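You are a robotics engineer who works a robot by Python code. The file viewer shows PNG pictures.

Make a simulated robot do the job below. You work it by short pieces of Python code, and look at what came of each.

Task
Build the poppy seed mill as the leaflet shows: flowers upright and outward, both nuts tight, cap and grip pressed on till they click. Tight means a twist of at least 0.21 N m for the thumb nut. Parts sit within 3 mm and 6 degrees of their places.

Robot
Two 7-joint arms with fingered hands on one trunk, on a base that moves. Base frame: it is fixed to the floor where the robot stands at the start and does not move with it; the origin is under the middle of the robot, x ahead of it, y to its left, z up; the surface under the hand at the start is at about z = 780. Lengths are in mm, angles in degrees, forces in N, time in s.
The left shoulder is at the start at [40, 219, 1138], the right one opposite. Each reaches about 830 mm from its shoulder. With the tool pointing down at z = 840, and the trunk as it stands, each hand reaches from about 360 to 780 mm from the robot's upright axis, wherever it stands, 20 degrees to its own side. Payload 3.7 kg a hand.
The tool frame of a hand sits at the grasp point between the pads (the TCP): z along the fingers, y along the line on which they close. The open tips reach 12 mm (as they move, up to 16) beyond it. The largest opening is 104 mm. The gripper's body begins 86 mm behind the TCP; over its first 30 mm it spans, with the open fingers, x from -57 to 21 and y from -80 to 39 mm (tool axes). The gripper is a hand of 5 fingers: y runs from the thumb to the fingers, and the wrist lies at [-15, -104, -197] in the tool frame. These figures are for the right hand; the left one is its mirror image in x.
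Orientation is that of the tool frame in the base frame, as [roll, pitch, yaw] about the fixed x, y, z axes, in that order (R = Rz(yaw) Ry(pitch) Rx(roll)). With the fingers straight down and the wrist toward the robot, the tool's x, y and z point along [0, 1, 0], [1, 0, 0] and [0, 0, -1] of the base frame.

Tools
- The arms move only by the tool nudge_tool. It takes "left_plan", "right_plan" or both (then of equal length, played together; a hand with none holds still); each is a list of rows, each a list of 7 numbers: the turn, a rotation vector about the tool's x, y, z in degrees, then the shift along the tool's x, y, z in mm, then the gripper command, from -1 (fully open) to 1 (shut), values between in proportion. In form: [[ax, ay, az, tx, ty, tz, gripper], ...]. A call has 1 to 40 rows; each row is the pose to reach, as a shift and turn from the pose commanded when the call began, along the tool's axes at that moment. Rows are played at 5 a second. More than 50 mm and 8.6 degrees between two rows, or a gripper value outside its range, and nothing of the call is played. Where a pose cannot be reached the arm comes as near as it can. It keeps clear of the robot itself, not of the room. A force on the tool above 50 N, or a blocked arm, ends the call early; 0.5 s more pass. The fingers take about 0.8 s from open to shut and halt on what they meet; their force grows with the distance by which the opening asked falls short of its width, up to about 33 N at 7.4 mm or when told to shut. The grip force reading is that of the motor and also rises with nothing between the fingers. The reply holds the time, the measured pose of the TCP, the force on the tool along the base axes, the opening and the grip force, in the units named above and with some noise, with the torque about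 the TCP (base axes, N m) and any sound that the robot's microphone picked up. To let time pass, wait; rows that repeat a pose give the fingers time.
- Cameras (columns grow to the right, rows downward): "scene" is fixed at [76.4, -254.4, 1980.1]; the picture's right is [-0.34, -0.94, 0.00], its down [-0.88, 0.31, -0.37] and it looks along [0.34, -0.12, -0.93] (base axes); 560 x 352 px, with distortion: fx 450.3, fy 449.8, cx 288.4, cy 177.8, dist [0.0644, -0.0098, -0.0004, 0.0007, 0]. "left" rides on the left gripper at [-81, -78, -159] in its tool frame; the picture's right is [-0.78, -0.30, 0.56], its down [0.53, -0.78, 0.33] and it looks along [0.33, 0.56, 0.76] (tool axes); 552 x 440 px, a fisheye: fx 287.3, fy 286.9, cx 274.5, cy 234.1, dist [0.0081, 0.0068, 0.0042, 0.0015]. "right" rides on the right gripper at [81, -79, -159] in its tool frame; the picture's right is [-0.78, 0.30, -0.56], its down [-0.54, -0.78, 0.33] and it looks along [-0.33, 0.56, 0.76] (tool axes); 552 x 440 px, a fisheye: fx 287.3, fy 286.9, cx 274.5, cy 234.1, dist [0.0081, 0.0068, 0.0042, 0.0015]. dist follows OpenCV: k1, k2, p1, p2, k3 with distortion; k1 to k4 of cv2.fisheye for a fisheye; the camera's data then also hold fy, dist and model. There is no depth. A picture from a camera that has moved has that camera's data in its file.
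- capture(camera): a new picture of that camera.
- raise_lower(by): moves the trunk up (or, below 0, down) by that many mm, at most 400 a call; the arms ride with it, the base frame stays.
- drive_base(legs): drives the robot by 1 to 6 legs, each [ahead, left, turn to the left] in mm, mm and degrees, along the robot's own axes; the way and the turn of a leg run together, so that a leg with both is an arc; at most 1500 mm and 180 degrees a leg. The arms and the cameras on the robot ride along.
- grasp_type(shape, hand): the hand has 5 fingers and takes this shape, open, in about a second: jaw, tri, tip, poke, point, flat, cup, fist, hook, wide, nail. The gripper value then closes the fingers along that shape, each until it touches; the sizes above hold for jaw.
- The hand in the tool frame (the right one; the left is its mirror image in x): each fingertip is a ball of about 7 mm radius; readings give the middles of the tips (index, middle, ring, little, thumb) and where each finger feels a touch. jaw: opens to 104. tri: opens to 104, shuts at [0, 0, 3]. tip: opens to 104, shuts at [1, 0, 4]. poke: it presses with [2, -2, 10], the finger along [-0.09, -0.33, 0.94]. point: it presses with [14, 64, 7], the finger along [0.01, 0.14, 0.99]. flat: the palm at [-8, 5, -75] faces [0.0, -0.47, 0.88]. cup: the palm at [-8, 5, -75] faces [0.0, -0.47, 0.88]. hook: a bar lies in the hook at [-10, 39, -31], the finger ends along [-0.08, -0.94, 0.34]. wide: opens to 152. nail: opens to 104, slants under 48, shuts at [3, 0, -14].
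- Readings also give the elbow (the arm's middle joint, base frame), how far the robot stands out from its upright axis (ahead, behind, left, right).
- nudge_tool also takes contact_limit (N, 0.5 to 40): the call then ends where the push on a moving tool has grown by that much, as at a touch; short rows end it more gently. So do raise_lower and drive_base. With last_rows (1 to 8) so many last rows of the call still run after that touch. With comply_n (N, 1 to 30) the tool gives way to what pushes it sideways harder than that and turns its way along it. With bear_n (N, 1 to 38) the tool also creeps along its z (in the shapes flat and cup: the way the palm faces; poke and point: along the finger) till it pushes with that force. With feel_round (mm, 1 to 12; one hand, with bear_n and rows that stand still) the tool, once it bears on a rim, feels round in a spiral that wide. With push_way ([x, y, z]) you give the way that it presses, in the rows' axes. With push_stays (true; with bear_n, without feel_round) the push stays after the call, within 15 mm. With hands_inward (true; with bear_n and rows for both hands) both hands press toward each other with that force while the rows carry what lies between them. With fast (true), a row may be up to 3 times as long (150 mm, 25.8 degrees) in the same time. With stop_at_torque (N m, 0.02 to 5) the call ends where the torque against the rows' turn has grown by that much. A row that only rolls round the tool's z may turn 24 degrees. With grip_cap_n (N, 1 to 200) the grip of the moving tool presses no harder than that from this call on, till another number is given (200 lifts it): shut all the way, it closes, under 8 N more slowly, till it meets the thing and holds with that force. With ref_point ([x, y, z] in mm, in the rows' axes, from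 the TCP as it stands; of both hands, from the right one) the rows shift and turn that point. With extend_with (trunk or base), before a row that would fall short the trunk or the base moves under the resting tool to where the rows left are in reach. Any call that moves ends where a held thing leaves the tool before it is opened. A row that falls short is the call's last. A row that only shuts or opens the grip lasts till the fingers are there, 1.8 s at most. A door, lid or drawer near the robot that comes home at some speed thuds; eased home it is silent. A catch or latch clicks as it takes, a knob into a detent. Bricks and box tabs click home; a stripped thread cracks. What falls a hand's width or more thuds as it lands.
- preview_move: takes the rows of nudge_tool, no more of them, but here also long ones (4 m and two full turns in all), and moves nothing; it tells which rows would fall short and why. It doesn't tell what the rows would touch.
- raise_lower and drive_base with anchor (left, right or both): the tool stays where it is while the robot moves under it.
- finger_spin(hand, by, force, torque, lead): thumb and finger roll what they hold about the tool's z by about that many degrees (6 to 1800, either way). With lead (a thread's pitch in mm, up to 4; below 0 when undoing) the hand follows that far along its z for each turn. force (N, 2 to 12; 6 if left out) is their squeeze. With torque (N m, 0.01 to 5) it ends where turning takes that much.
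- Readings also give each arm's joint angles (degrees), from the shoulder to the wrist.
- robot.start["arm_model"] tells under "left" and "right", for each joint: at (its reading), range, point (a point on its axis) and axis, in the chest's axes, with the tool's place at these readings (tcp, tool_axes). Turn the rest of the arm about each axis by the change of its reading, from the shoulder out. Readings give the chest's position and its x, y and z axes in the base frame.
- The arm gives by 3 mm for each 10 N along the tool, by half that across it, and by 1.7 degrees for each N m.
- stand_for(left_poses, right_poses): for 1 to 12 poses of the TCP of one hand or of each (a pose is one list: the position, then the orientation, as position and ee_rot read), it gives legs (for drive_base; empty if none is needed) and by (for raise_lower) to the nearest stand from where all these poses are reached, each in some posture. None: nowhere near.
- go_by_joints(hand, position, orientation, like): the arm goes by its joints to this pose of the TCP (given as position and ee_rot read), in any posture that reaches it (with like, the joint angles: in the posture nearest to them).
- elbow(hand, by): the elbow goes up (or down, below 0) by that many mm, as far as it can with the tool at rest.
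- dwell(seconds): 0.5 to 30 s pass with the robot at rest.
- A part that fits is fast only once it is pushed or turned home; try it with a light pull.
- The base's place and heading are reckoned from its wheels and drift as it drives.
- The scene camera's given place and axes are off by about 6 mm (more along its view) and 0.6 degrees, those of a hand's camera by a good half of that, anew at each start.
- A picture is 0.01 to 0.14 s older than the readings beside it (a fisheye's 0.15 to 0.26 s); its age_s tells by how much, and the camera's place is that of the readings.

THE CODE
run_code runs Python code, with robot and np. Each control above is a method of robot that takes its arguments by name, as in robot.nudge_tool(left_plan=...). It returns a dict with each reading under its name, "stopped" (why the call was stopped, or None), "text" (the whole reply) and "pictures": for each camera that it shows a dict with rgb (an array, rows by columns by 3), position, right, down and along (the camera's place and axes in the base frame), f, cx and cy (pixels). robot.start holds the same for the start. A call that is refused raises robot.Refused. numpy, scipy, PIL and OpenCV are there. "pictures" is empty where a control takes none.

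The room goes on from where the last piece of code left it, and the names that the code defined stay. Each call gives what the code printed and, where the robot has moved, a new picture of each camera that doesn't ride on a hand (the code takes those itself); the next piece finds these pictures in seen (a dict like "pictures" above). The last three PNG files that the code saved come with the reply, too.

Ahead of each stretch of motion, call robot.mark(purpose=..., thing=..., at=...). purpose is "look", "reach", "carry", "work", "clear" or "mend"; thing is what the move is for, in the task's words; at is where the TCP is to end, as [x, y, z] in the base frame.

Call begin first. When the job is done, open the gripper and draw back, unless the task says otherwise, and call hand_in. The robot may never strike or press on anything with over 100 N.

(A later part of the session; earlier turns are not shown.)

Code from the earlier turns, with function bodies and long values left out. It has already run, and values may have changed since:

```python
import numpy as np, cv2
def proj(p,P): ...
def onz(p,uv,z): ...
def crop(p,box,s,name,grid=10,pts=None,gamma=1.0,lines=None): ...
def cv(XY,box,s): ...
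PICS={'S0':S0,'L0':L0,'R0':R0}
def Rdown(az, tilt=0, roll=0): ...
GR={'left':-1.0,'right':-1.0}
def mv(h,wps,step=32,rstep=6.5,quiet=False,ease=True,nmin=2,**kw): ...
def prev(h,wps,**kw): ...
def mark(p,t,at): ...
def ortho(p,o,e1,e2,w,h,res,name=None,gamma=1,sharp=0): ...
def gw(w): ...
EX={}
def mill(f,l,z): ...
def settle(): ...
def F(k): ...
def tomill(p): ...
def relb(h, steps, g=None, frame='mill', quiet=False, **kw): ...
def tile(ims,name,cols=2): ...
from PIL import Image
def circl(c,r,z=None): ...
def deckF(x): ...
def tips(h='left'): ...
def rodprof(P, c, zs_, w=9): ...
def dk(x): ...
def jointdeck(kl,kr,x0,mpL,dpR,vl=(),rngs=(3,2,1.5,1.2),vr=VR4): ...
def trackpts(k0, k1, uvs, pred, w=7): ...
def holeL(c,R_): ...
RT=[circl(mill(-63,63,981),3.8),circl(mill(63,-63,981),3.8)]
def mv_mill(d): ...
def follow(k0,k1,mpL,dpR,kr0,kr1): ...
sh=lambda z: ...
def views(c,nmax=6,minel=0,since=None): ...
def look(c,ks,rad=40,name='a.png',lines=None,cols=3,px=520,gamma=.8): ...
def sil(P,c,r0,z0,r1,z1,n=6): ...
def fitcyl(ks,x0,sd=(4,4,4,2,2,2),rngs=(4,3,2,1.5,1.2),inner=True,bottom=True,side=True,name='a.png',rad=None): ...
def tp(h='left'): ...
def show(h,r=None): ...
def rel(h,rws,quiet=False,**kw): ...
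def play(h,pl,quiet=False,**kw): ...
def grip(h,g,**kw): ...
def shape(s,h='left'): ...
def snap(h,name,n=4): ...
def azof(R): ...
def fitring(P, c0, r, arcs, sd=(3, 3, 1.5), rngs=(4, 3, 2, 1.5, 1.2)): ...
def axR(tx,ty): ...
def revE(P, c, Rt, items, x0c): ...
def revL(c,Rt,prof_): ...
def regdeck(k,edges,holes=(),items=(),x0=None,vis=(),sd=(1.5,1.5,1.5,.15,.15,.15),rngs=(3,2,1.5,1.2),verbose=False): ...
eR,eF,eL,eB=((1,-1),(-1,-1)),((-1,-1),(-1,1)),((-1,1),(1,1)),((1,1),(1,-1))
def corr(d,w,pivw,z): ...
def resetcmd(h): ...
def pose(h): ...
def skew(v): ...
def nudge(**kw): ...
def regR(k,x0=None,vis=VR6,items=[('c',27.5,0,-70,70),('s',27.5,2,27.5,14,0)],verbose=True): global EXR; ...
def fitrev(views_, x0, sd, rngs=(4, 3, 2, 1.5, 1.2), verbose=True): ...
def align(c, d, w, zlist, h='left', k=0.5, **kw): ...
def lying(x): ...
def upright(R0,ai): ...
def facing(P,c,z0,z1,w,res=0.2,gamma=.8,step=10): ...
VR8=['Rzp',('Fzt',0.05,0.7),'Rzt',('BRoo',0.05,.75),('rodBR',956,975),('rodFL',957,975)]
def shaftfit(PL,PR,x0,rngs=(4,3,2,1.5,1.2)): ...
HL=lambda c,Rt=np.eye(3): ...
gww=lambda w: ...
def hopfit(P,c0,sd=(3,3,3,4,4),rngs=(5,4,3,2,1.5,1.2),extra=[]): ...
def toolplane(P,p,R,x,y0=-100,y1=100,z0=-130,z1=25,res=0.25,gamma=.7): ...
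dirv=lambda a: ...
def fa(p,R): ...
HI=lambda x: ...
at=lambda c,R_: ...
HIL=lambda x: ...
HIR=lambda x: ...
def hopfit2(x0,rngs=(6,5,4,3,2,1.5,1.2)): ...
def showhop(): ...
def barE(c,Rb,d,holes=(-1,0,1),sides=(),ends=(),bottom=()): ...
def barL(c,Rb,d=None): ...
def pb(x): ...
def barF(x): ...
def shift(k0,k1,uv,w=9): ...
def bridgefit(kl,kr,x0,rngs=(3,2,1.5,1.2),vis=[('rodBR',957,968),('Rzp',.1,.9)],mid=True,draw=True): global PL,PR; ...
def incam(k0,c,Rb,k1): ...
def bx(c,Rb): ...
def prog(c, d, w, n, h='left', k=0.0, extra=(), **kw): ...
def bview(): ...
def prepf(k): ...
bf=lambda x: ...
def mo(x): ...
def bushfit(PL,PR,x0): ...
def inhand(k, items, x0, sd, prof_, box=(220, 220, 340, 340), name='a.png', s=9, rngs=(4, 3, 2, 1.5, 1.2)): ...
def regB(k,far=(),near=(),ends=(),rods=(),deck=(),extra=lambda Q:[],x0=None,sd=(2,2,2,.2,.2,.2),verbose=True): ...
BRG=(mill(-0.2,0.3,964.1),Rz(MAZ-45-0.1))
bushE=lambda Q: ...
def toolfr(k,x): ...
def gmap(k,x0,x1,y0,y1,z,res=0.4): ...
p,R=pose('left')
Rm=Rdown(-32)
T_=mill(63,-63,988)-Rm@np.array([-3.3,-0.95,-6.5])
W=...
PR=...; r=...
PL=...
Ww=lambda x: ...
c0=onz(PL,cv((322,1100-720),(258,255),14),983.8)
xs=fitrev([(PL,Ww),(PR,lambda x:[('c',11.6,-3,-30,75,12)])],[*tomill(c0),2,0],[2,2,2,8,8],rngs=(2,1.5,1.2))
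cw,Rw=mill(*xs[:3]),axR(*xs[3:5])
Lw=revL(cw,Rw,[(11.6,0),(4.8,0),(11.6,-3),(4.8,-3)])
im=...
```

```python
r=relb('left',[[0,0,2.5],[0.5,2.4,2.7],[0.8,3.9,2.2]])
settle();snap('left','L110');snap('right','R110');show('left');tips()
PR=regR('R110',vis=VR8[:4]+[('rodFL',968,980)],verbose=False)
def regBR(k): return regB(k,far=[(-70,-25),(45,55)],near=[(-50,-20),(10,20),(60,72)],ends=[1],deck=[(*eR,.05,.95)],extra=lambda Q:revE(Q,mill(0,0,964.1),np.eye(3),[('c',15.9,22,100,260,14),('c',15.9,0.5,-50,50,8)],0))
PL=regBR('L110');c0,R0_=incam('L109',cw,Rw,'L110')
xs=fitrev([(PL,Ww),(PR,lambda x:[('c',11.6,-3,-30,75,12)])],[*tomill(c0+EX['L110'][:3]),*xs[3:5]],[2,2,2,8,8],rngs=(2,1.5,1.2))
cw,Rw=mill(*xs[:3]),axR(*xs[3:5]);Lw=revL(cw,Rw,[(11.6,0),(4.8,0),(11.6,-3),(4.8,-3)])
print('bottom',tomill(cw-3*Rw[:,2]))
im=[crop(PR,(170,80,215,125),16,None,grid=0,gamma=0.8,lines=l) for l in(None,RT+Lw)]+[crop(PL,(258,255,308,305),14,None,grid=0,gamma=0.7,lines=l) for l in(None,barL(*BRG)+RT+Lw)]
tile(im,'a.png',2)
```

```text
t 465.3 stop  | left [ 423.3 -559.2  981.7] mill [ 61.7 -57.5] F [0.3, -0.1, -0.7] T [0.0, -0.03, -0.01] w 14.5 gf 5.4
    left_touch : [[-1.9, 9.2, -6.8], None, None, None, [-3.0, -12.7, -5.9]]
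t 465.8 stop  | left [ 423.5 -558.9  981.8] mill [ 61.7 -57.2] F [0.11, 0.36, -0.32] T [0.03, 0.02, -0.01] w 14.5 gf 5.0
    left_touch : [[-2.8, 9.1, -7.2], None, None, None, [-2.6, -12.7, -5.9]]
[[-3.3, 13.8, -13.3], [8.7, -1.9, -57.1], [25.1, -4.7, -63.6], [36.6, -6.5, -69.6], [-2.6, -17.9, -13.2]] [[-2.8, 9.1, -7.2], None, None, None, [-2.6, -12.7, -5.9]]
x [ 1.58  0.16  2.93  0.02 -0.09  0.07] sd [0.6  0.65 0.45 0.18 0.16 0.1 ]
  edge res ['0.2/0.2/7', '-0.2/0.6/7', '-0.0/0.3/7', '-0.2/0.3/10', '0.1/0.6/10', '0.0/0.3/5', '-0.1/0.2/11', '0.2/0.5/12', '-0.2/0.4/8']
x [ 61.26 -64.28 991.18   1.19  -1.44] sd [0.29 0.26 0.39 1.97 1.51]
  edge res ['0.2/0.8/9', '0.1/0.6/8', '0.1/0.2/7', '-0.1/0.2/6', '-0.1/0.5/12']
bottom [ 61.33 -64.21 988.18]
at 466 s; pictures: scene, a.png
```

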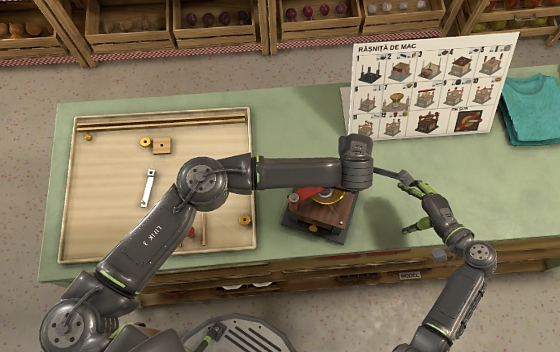

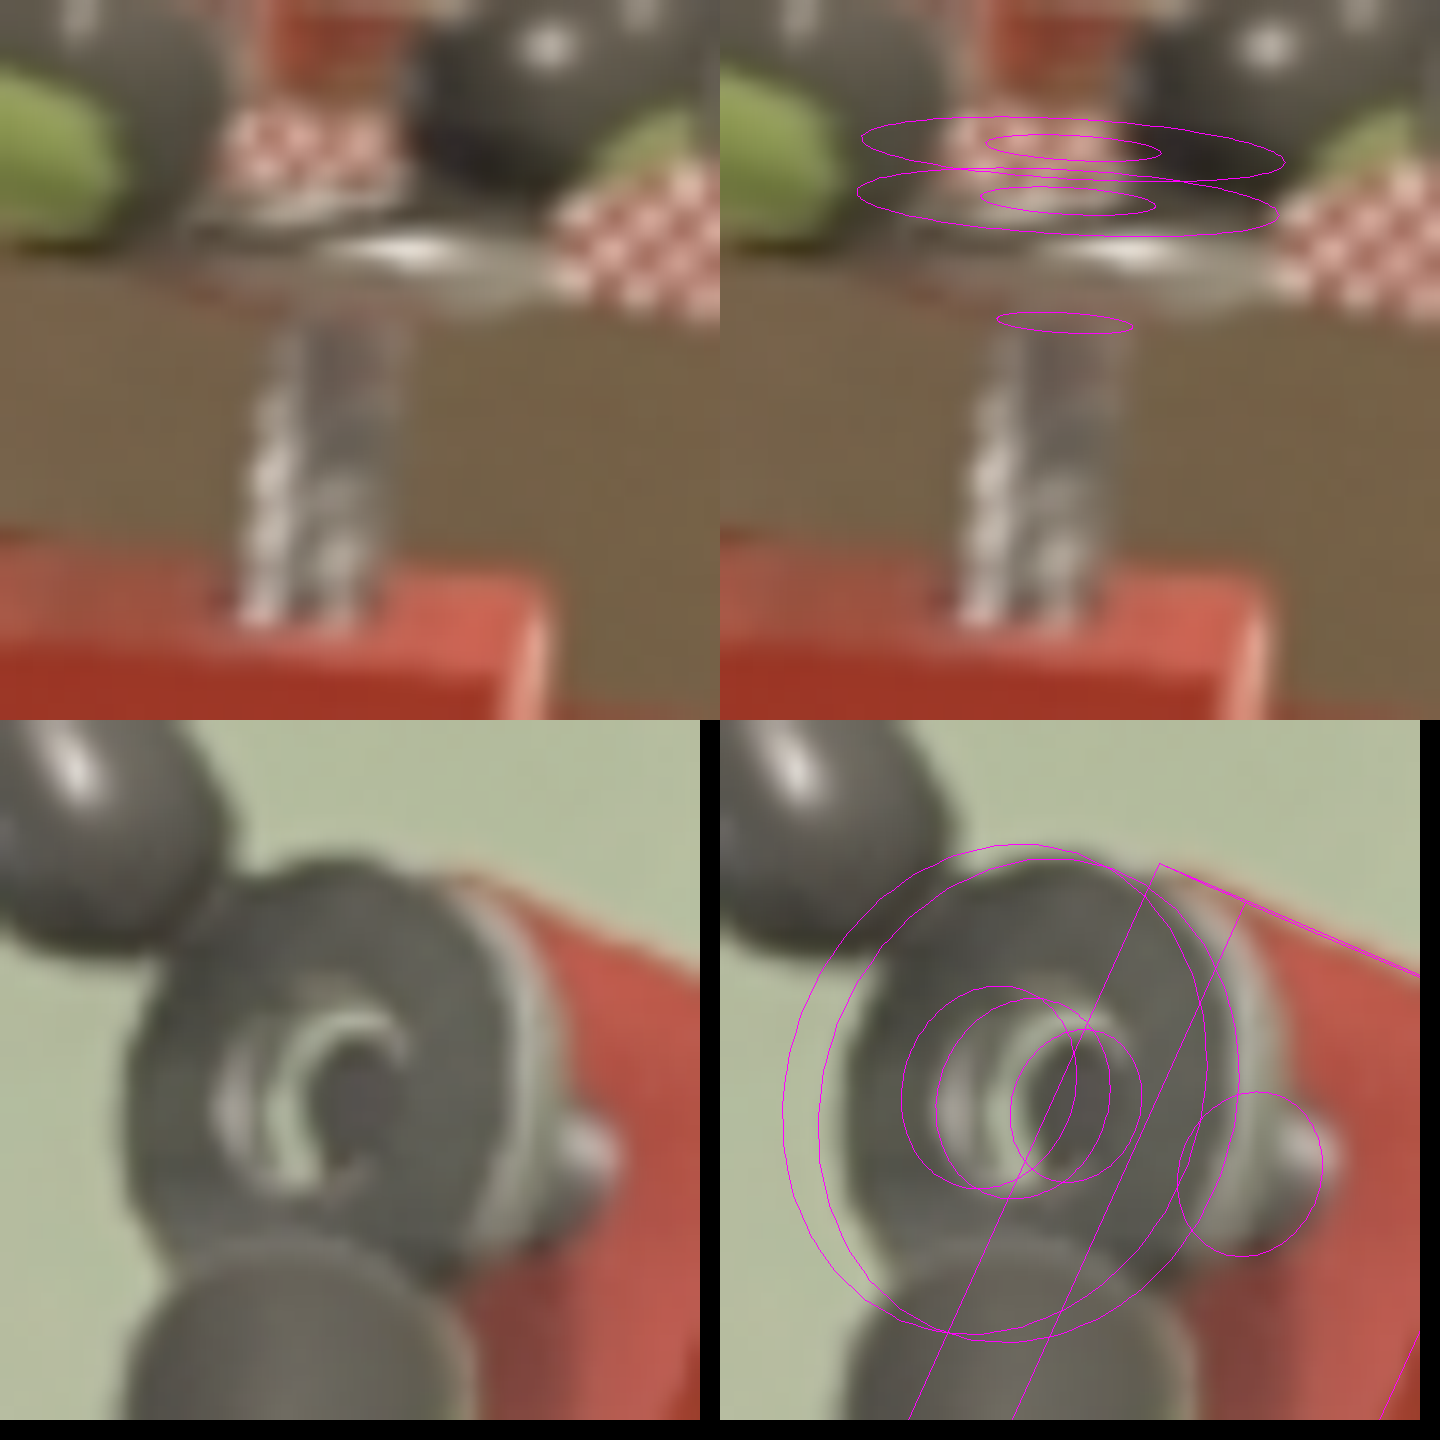

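```python
c0=onz(PL,cv((322,1098-720),(258,255),14),986.6);print(tomill(c0))
xs=fitrev([(PL,Ww),(PR,lambda x:[('c',11.6,-3,-30,75,12)])],[*tomill(c0),0,0],[2,2,2,6,6],rngs=(2,1.5,1.2))
cw,Rw=mill(*xs[:3]),axR(*xs[3:5]);Lw=revL(cw,Rw,[(11.6,0),(4.8,0),(11.6,-3),(4.8,-3)])
print('bottom',tomill(cw-3*Rw[:,2]))
im=[crop(PR,(170,80,215,125),16,None,grid=0,gamma=0.8,lines=RT+Lw),crop(PL,(258,255,308,305),14,None,grid=0,gamma=0.7,lines=barL(*BRG)+RT+Lw)]
tile(im,'a.png',2)
```

```text
[ 61.62 -64.38 986.6 ]
x [ 61.87 -64.64 986.99   0.6   -0.08] sd [0.24 0.23 0.33 1.27 1.46]
  edge res ['-0.2/0.7/18', '-0.3/0.5/10', '0.1/0.1/8', '0.1/0.1/6', '-0.0/0.5/12']
bottom [ 61.87 -64.61 983.99]
at 466 s; pictures: a.png
```

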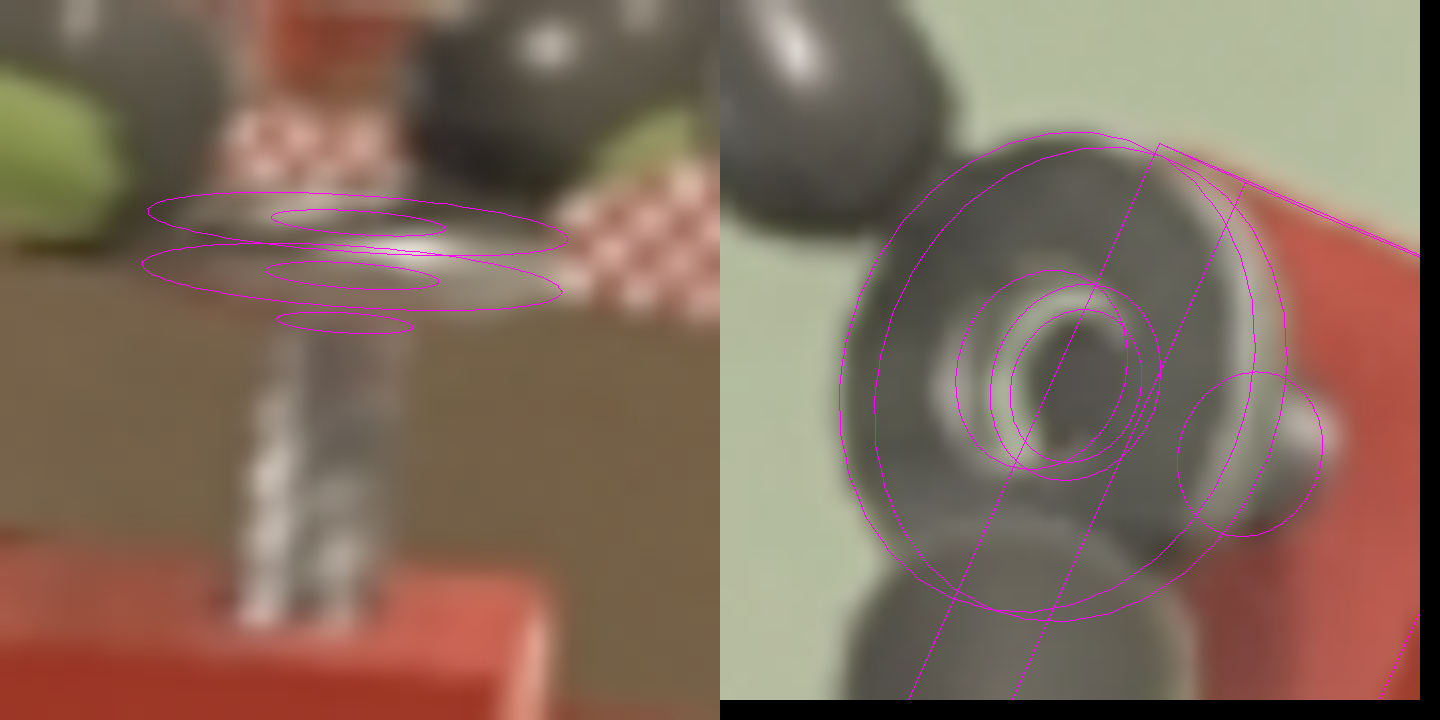

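```python
r=relb('left',[[0.9,1.2,-0.5]]+[[0.9,1.2,z] for z in(-2,-3.5,-5,-7,-10,-13,-16,-18,-19.5,-21,-22)],contact_limit=1.8)
settle();snap('left','L111');snap('right','R111');show('left');tips()
PR=regR('R111',vis=VR8[:4]+[('rodFL',968,980)],verbose=False)
tile([crop(PR,(160,80,225,140),11,None,grid=0,gamma=0.7),crop(F('L111'),(240,240,330,330),8,None,grid=0,gamma=0.7)],'a.png',2)
```

```text
t 468.9 stop stopped in row 12 (left hand): the force on the tool changed by as muc | left [ 424.8 -558.6  960. ] mill [ 62.6 -56.2] F [-0.7, 0.1, 0.4] T [0.01, 0.0, -0.04] w 15.4 gf 5.2
    left_touch : [[-2.1, 9.9, -7.4], None, None, None, [-2.5, -11.4, -6.9]]
t 469.4 stop  | left [ 424.3 -558.3  960. ] mill [ 62.  -56.2] F [-0.26, 0.2, -0.31] T [-0.05, -0.02, 0.0] w 15.4 gf 4.7
    left_touch : [[-1.7, 9.8, -6.9], None, None, None, [-3.9, -11.7, -7.5]]
[[-3.9, 14.5, -13.3], [8.7, -1.9, -57.1], [25.1, -4.7, -63.6], [36.6, -6.5, -69.6], [-2.8, -17.4, -15.4]] [[-1.7, 9.8, -6.9], None, None, None, [-3.9, -11.7, -7.5]]
at 469 s; pictures: scene, a.png
```

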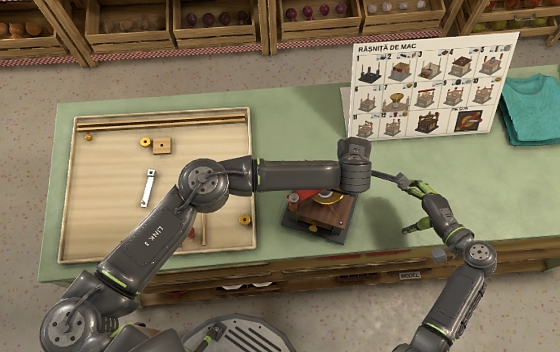

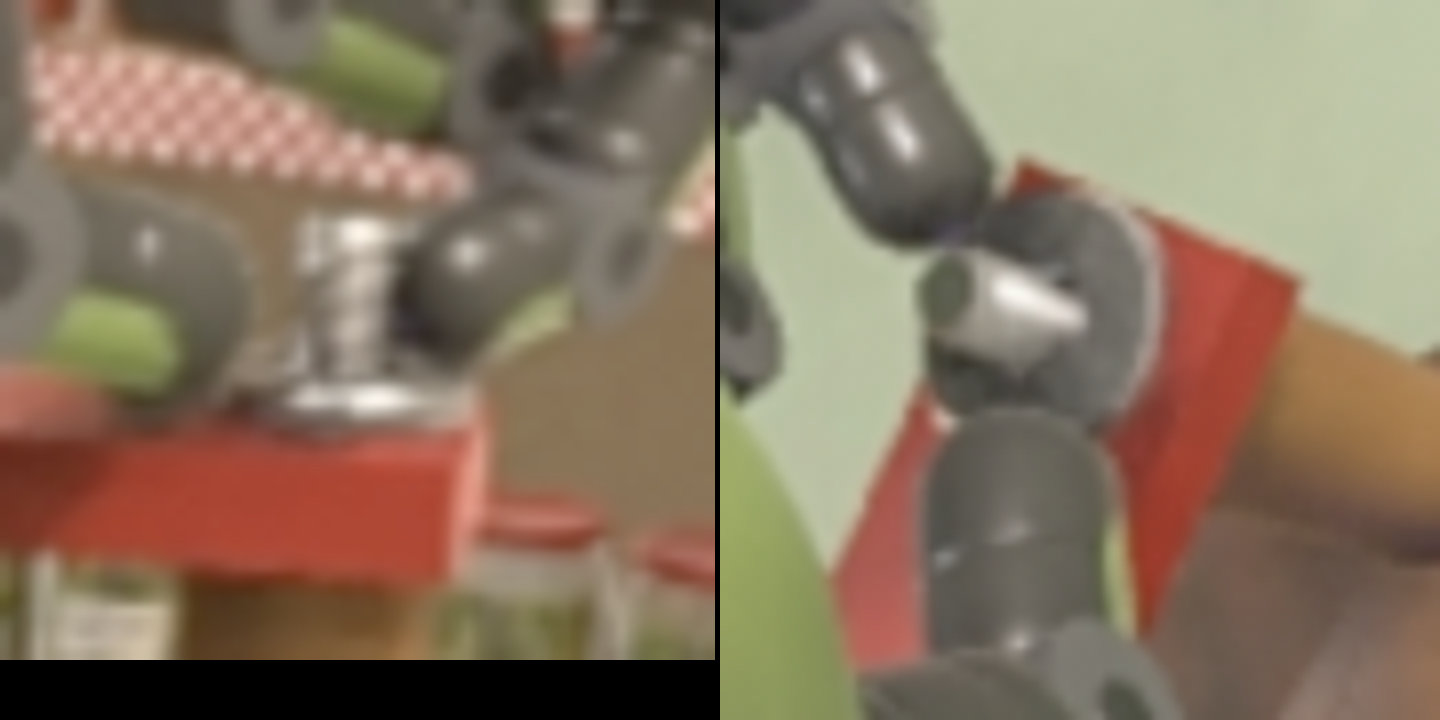

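```python
xn2=fitcyl(['L96','L56','L57'],[437.1,-260.6,800,15,4,786],sd=(3,3,2,2,2,.5),name=None)
xn1=fitcyl(['L28','L99','L106','L60'],[759.9,-58.2,799.7,15,4,786],sd=(3,3,2,2,2,.5),name=None)
Ln=[circl(x[:3],r_,z_) for x in(xn1,xn2) for r_,z_ in((x[3],x[2]),(x[4],x[2]),(x[3],x[5]))]
look(xn2[:3],['L96','L56','L57','L97'],32,name='a.png',lines=Ln,cols=4,px=400)
look(xn1[:3],['L28','L99','L106','L108'],32,name='b.png',lines=Ln,cols=4,px=400)
a_=Image.open('a.png');b_=Image.open('b.png');tile([a_,b_],'a.png',1)
ims=[facing(F(k),mill(*c_,0),950,986,8,res=0.06,step=5) for k,c_ in(('L33',(-63,63)),('L42',(-63,63)),('L32',(-63,63)),('L67',(-63,63)),('R96',(63,-63)),('R93',(63,-63)))]
tile(ims,'b.png',6)
```

```text
cyl [ 437.55 -259.86  801.87   14.44    4.37  786.  ]
cyl [759.34 -58.21 800.16  14.54   4.19 785.9 ]
at 469 s; pictures: a.png, b.png
```

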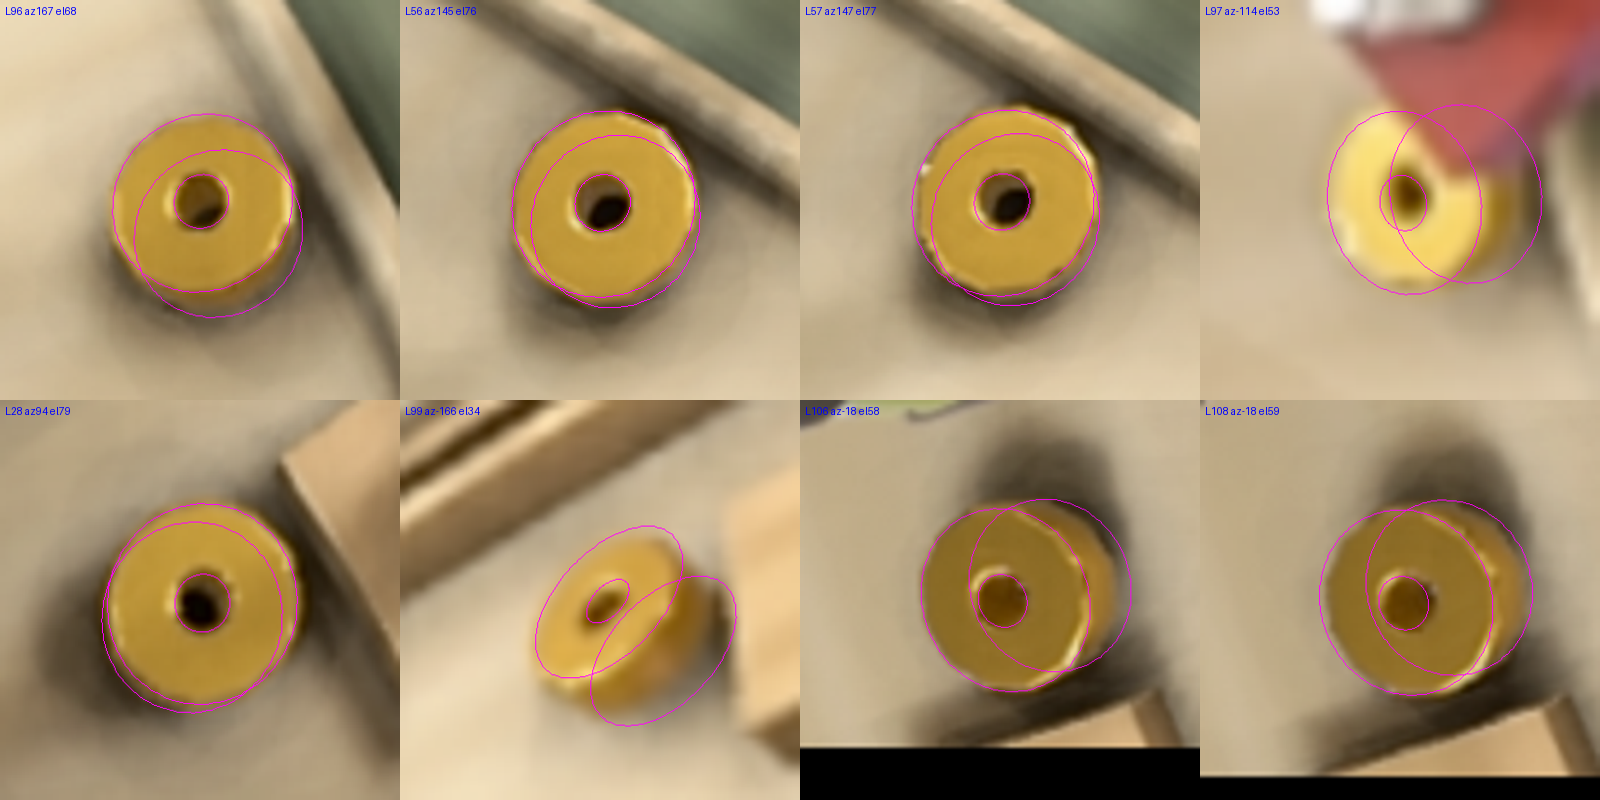

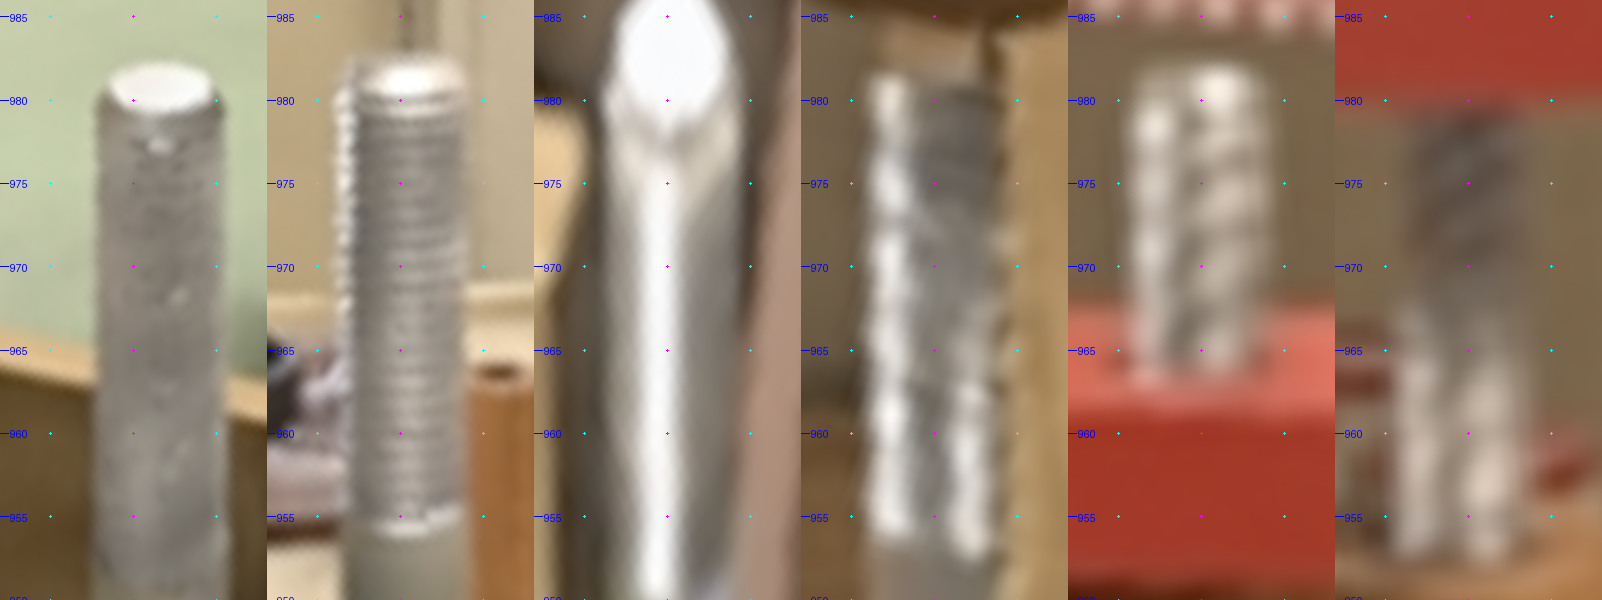

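```python
I=ortho(F('L42'),mill(-63,63,979),[1,0,0],[0,0,-1],0.1,23,0.05)
P=F('L42');c_=mill(-63,63,0);v=P['position'][:2]-c_[:2];v/=np.linalg.norm(v);zz=np.arange(956,979,0.05)
pr=0
for s_ in(-1,0,1):
    X=np.c_[np.tile(c_[:2]+v*3.7+s_*np.array([-v[1],v[0]]),(len(zz),1)),zz];uv=proj(P,X).astype(np.float32)
    pr=pr+cv2.remap(P['rgb'].astype(np.float32).mean(2),uv[None,:,0],uv[None,:,1],cv2.INTER_CUBIC)[0]
pr=pr-np.polyval(np.polyfit(zz-967,pr,6),zz-967);pp=np.arange(0.9,2.2,0.01);A_=[abs((pr*np.exp(2j*np.pi*zz/q)).sum()) for q in pp];print('pitch',pp[np.argmax(A_)])
V=views(xn2[:3],nmax=60);low=[]
for d,k,uv in V:
    Q=F(k);el=np.degrees(np.arcsin((Q['position'][2]-800)/np.linalg.norm(Q['position']-xn2[:3])))
    if el<35: low.append((d,k,round(el)))
print(low[:12])
look([*xn2[:2],795],[k for d,k,e in low[:8]],25,name='a.png',cols=4,px=380,lines=[circl(xn2[:3],14.5,800),circl(xn2[:3],14.5,790),circl(xn2[:3],9,786)])
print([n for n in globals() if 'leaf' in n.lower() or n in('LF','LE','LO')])
```

```text
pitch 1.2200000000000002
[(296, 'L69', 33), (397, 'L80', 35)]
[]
at 469 s; pictures: a.png
```

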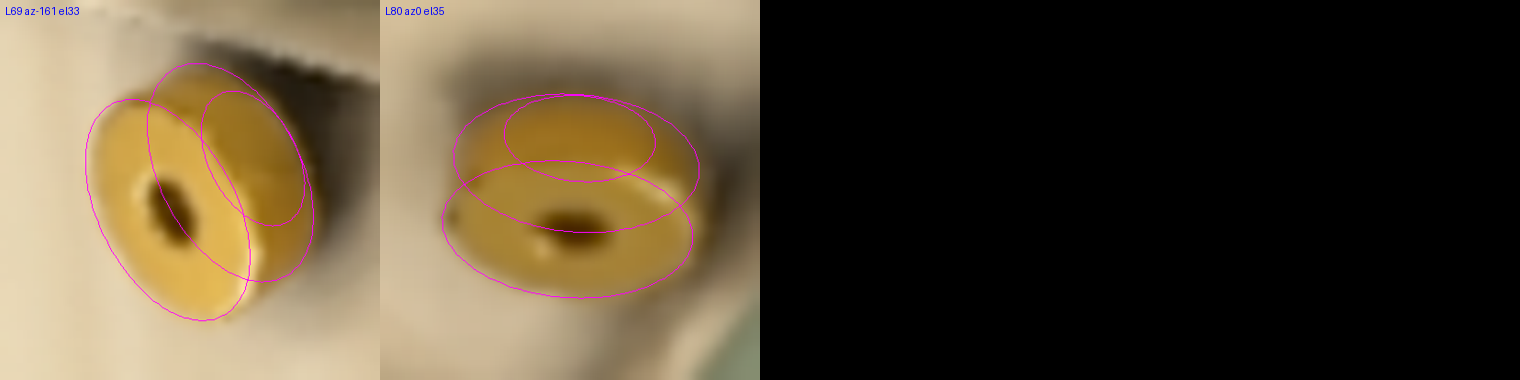

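```python
P=snap('right','R112',n=8);crop(P,(0,0,552,440),2,'a.png',grid=0)
cl=np.array([0,0,0.])
P=F('L111');crop(P,(0,0,552,440),2,'b.png',grid=0)
print([k for k in PICS if k[0]=='R'][:12])
```

```text
['R0', 'R1', 'R2', 'R3', 'R4', 'R9', 'R10', 'R11', 'R12', 'Ra', 'R13', 'R14']
at 469 s; pictures: a.png, b.png
```

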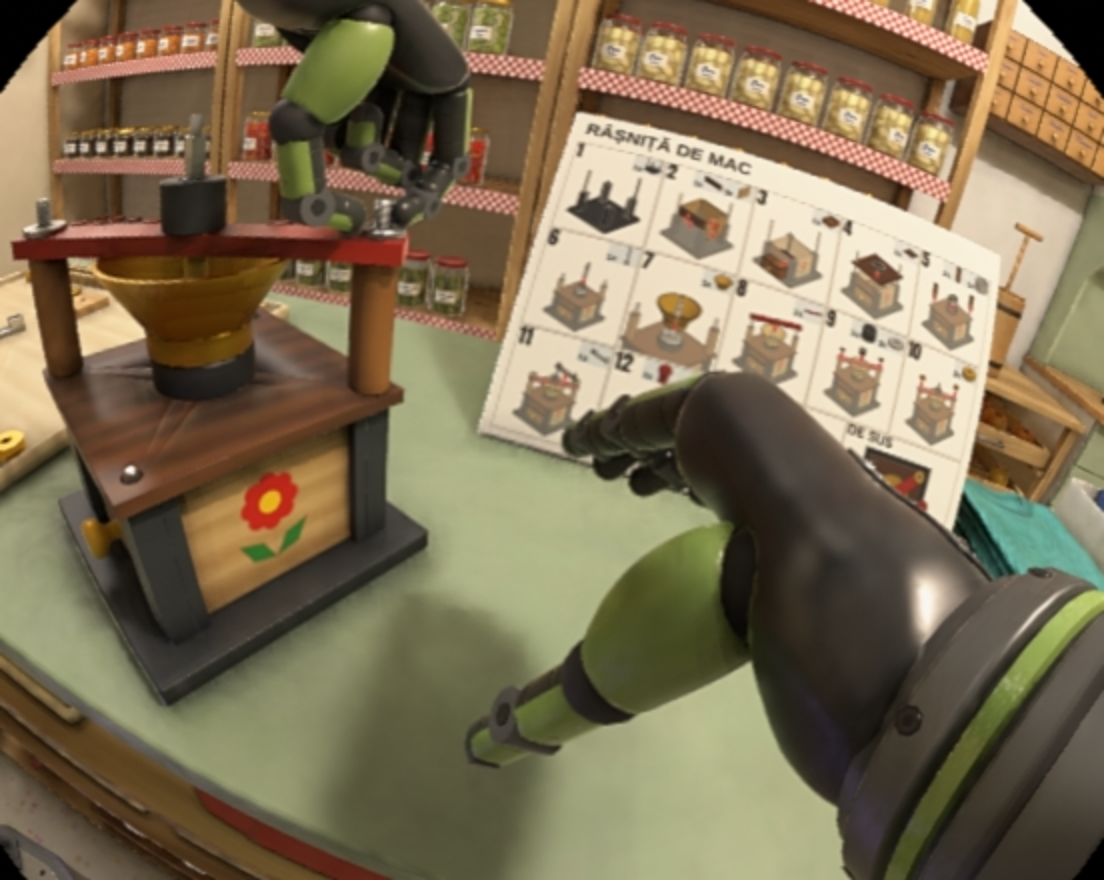

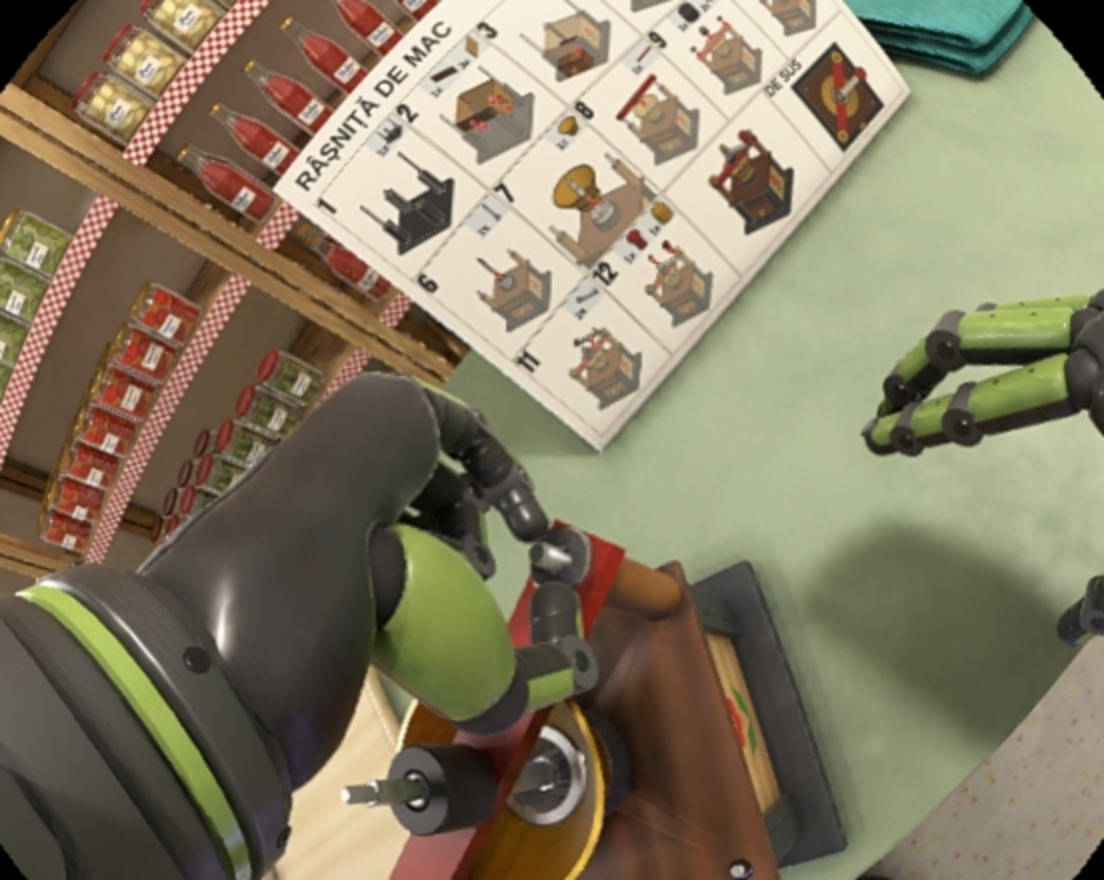

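```python
n2=np.array([437.4,-260.1,800.])
p,R=pose('left');mark('clear','washer',p+[0,0,75])
r=relb('left',[[0,0,1,0,0,0,gw(26)],[0,0,2.5,0,0,0,gw(31)],[0,0,5,0,0,0,gw(33)]])
p,R=pose('left');Rn=Rdown(-14)
W=[(p+[0,0,25],None,None),(p+[8,5,72],Rdown(-30),None),([450,-430,1042],Rdown(-22),None),([440,-300,985],Rdown(-16),gw(45)),([n2[0],n2[1],900],Rn,gw(70)),([n2[0],n2[1],850],Rn,gw(90))]
print(fa(np.r_[n2[:2],799.5],Rn),fa(np.array([759.3,-58.2,799.5]),Rn),[fa(mill(63,-63,985),Rdown(a)) for a in(-30,-60,-90,-120)])
r=prev('left',W)
if 'every row' in r['text']:
    mark('reach','thumb nut',[n2[0],n2[1],799.5])
    r=mv('left',W);r=shape('tip');show('left');tips()
    snap('left','L113');snap('right','R113')
    xn=fitcyl(['L113'],[*n2,14.5,4.2,790],sd=(3,3,.3,.3,.3,.5),side=False,name=None)
    crop(F('L113'),(150,150,450,440),4,'a.png',grid=0,lines=[circl(xn[:3],14.5),circl(xn[:3],4.2)])
    PR=regR('R113',vis=VR8[:4],verbose=False);crop(PR,(0,40,230,170),6,'b.png',grid=0,gamma=0.7)
```

```text
t 470.4 stop  | left [ 425.9 -560.1  966.1] mill [ 64.3 -56.7] F [0.8, -1.1, -0.2] T [0.01, 0.04, 0.0] w 32.8 gf 0.1
(23, [85, 35, -122, 118, -141, 87, -44]) (30, [76, 79, -108, 86, -134, 39, -104]) [(20, [91, -3, -91, 50, -125, 81, -102]), (30, [91, 7, -91, 60, -117, 65, -128]), (5, [64, -10, -16, 55, -159, 83, 166]), (25, [90, 2, -88, 31, -66, 63, 135])]
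19 every row is in reach
left fingertips at the last pose, as now bent (base frame): [[460.0, -267.0, 863.0], [435.0, -249.0, 900.0], [437.0, -233.0, 911.0], [439.0, -221.0, 917.0], [413.0, -255.0, 865.0]]
t 475.2 stop  | left [ 437.4 -259.1  851.1] mill [-110.6  188.5] F [0.5, 0.5, 0.3] T [-0.01, 0.01, -0.01] w 89.9 gf 0.1
t 476.1 stop  | left [ 437.2 -259.1  851. ] mill [-110.8  188.4] F [-0.6, 0.2, -0.7] T [0.0, 0.02, 0.02] w 98.5 gf 0.0
[[-0.1, 57.7, 2.2], [9.2, -4.0, -47.5], [24.1, -7.0, -56.1], [36.5, -7.5, -62.6], [0.2, -58.6, 1.9]] None
cyl [ 438.54 -259.39  800.08   14.15    4.43  789.77]
at 476 s; pictures: scene, a.png, b.png
```

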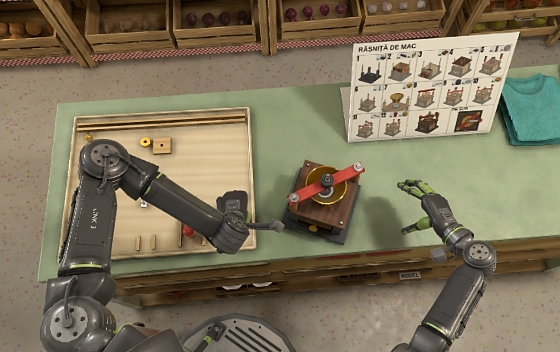

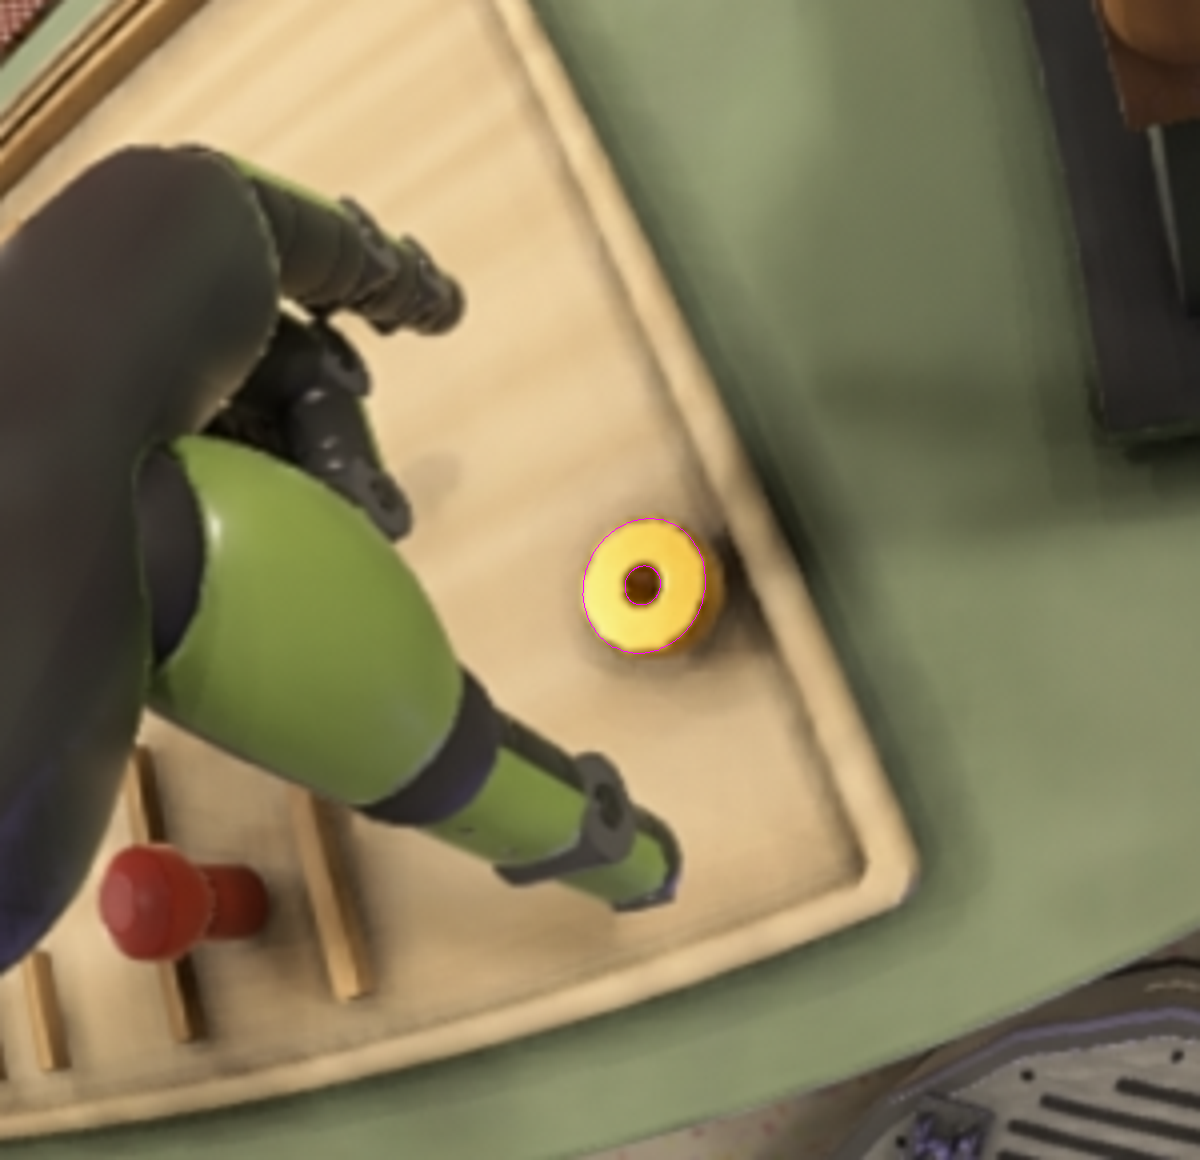

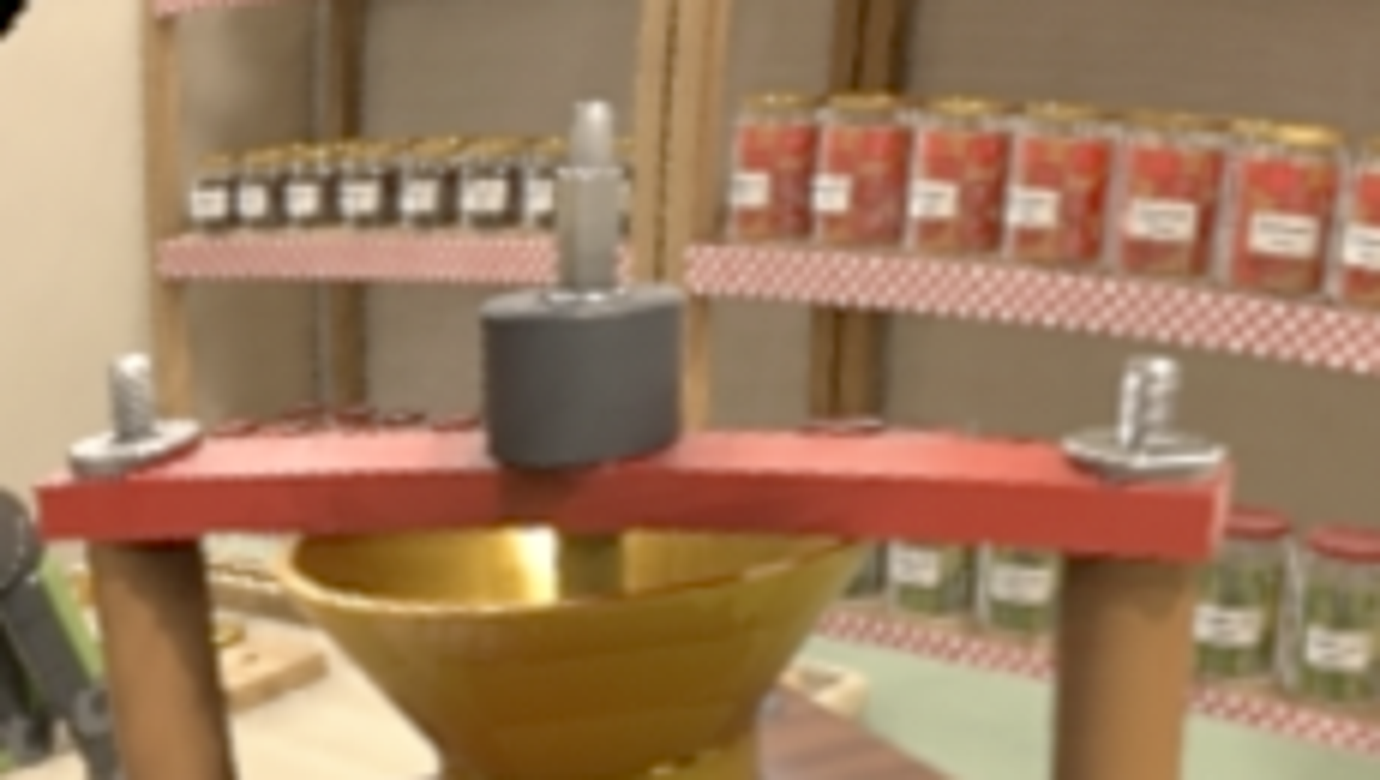

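```python
p,R=pose('left');pt,Rt=tp('left');d=np.r_[np.array([438.0,-259.9])-pt[:2],0]
r=mv('left',[(p+d*.8+[0,0,-20],None,gw(55)),(p+d+[0,0,815-pt[2]],None,gw(43))],step=12);settle();show('left');tips();snap('left','L114')
xn=fitcyl(['L114'],[*n2,14.5,4.2,790],sd=(3,3,.2,.3,.3,.5),side=False,name=None)
pt,Rt=PICS['L114']['tool'];print('nut in tool',Rt.T@(xn[:3]-pt))
crop(F('L114'),(200,190,380,370),6,'a.png',grid=0,lines=[circl(xn[:3],14.5),circl(xn[:3],4.2),circl(xn[:3],14.5,790)])
```

```text
t 477.5 stop  | left [ 437.3 -260.4  815.9] mill [-109.9  187.4] F [0.1, 0.3, 0.3] T [-0.03, 0.0, 0.0] w 42.6 gf 0.1
t 478.0 stop  | left [ 437.2 -260.4  815.9] mill [-110.   187.3] F [0.08, -0.19, 0.17] T [0.01, -0.03, 0.01] w 43.3 gf 0.0
[[-0.1, 28.4, 4.1], [9.2, -4.0, -47.5], [24.1, -7.0, -56.1], [36.5, -7.9, -62.9], [-0.3, -29.7, 3.3]] None
cyl [ 437.93 -259.74  800.     14.4     4.45  790.01]
nut in tool [ 0.83  0.59 15.93]
at 478 s; pictures: scene, a.png
```

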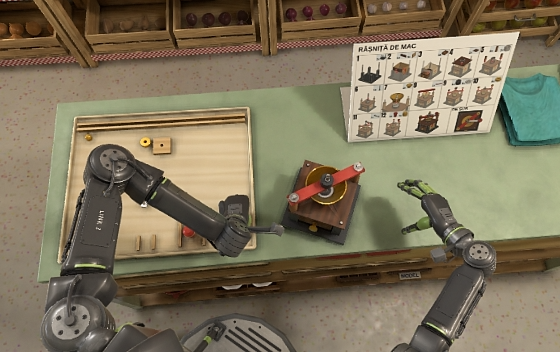

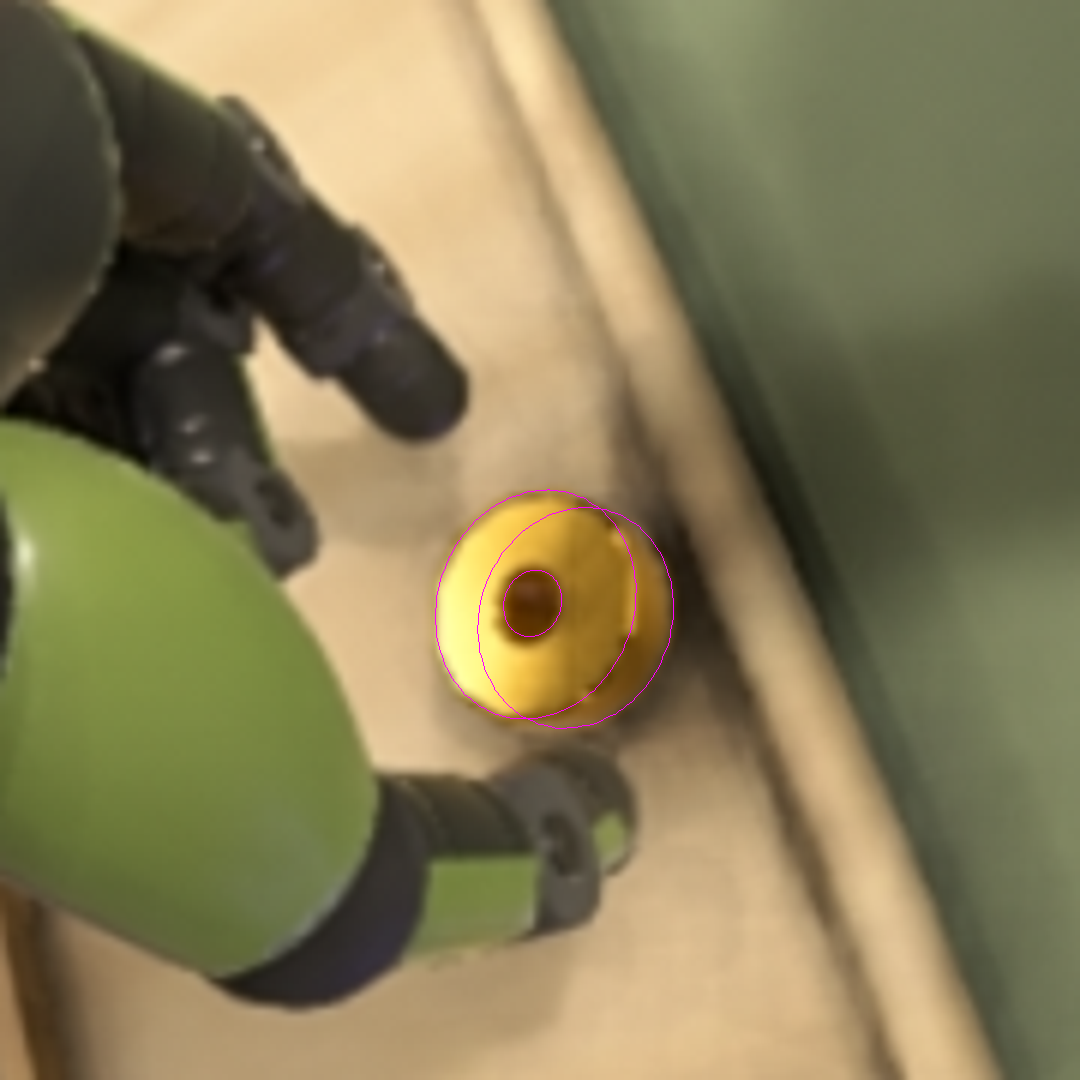

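```python
g=GR['left']
r=rel('left',[[0,0,0,1.0,1.0,z,g] for z in(4,8,12,14.5,16.3)],contact_limit=3)
settle();snap('left','L115');xn=fitcyl(['L115'],[*xn[:3],14.4,4.4,790],sd=(3,3,.2,.3,.3,.5),side=False,name=None)
pt,Rt=PICS['L115']['tool'];nt=Rt.T@(xn[:3]-pt);print('nut in tool',nt)
if abs(nt[0])<1.3 and abs(nt[2]+0.6)<1.6:
    r=grip('left',1,grip_cap_n=8);tips()
snap('left','L116');crop(F('L116'),(220,220,350,350),8,'a.png',grid=0)
```

```text
t 479.4 stop  | left [ 438.8 -259.6  797.2] mill [-109.2  188.9] F [-0.6, 0.5, 0.7] T [-0.02, 0.04, 0.03] w 43.3 gf 0.1
cyl [ 436.11 -260.51  799.95   14.32    4.13  790.21]
nut in tool [-1.53 -2.39 -2.55]
at 480 s; pictures: scene, a.png
```

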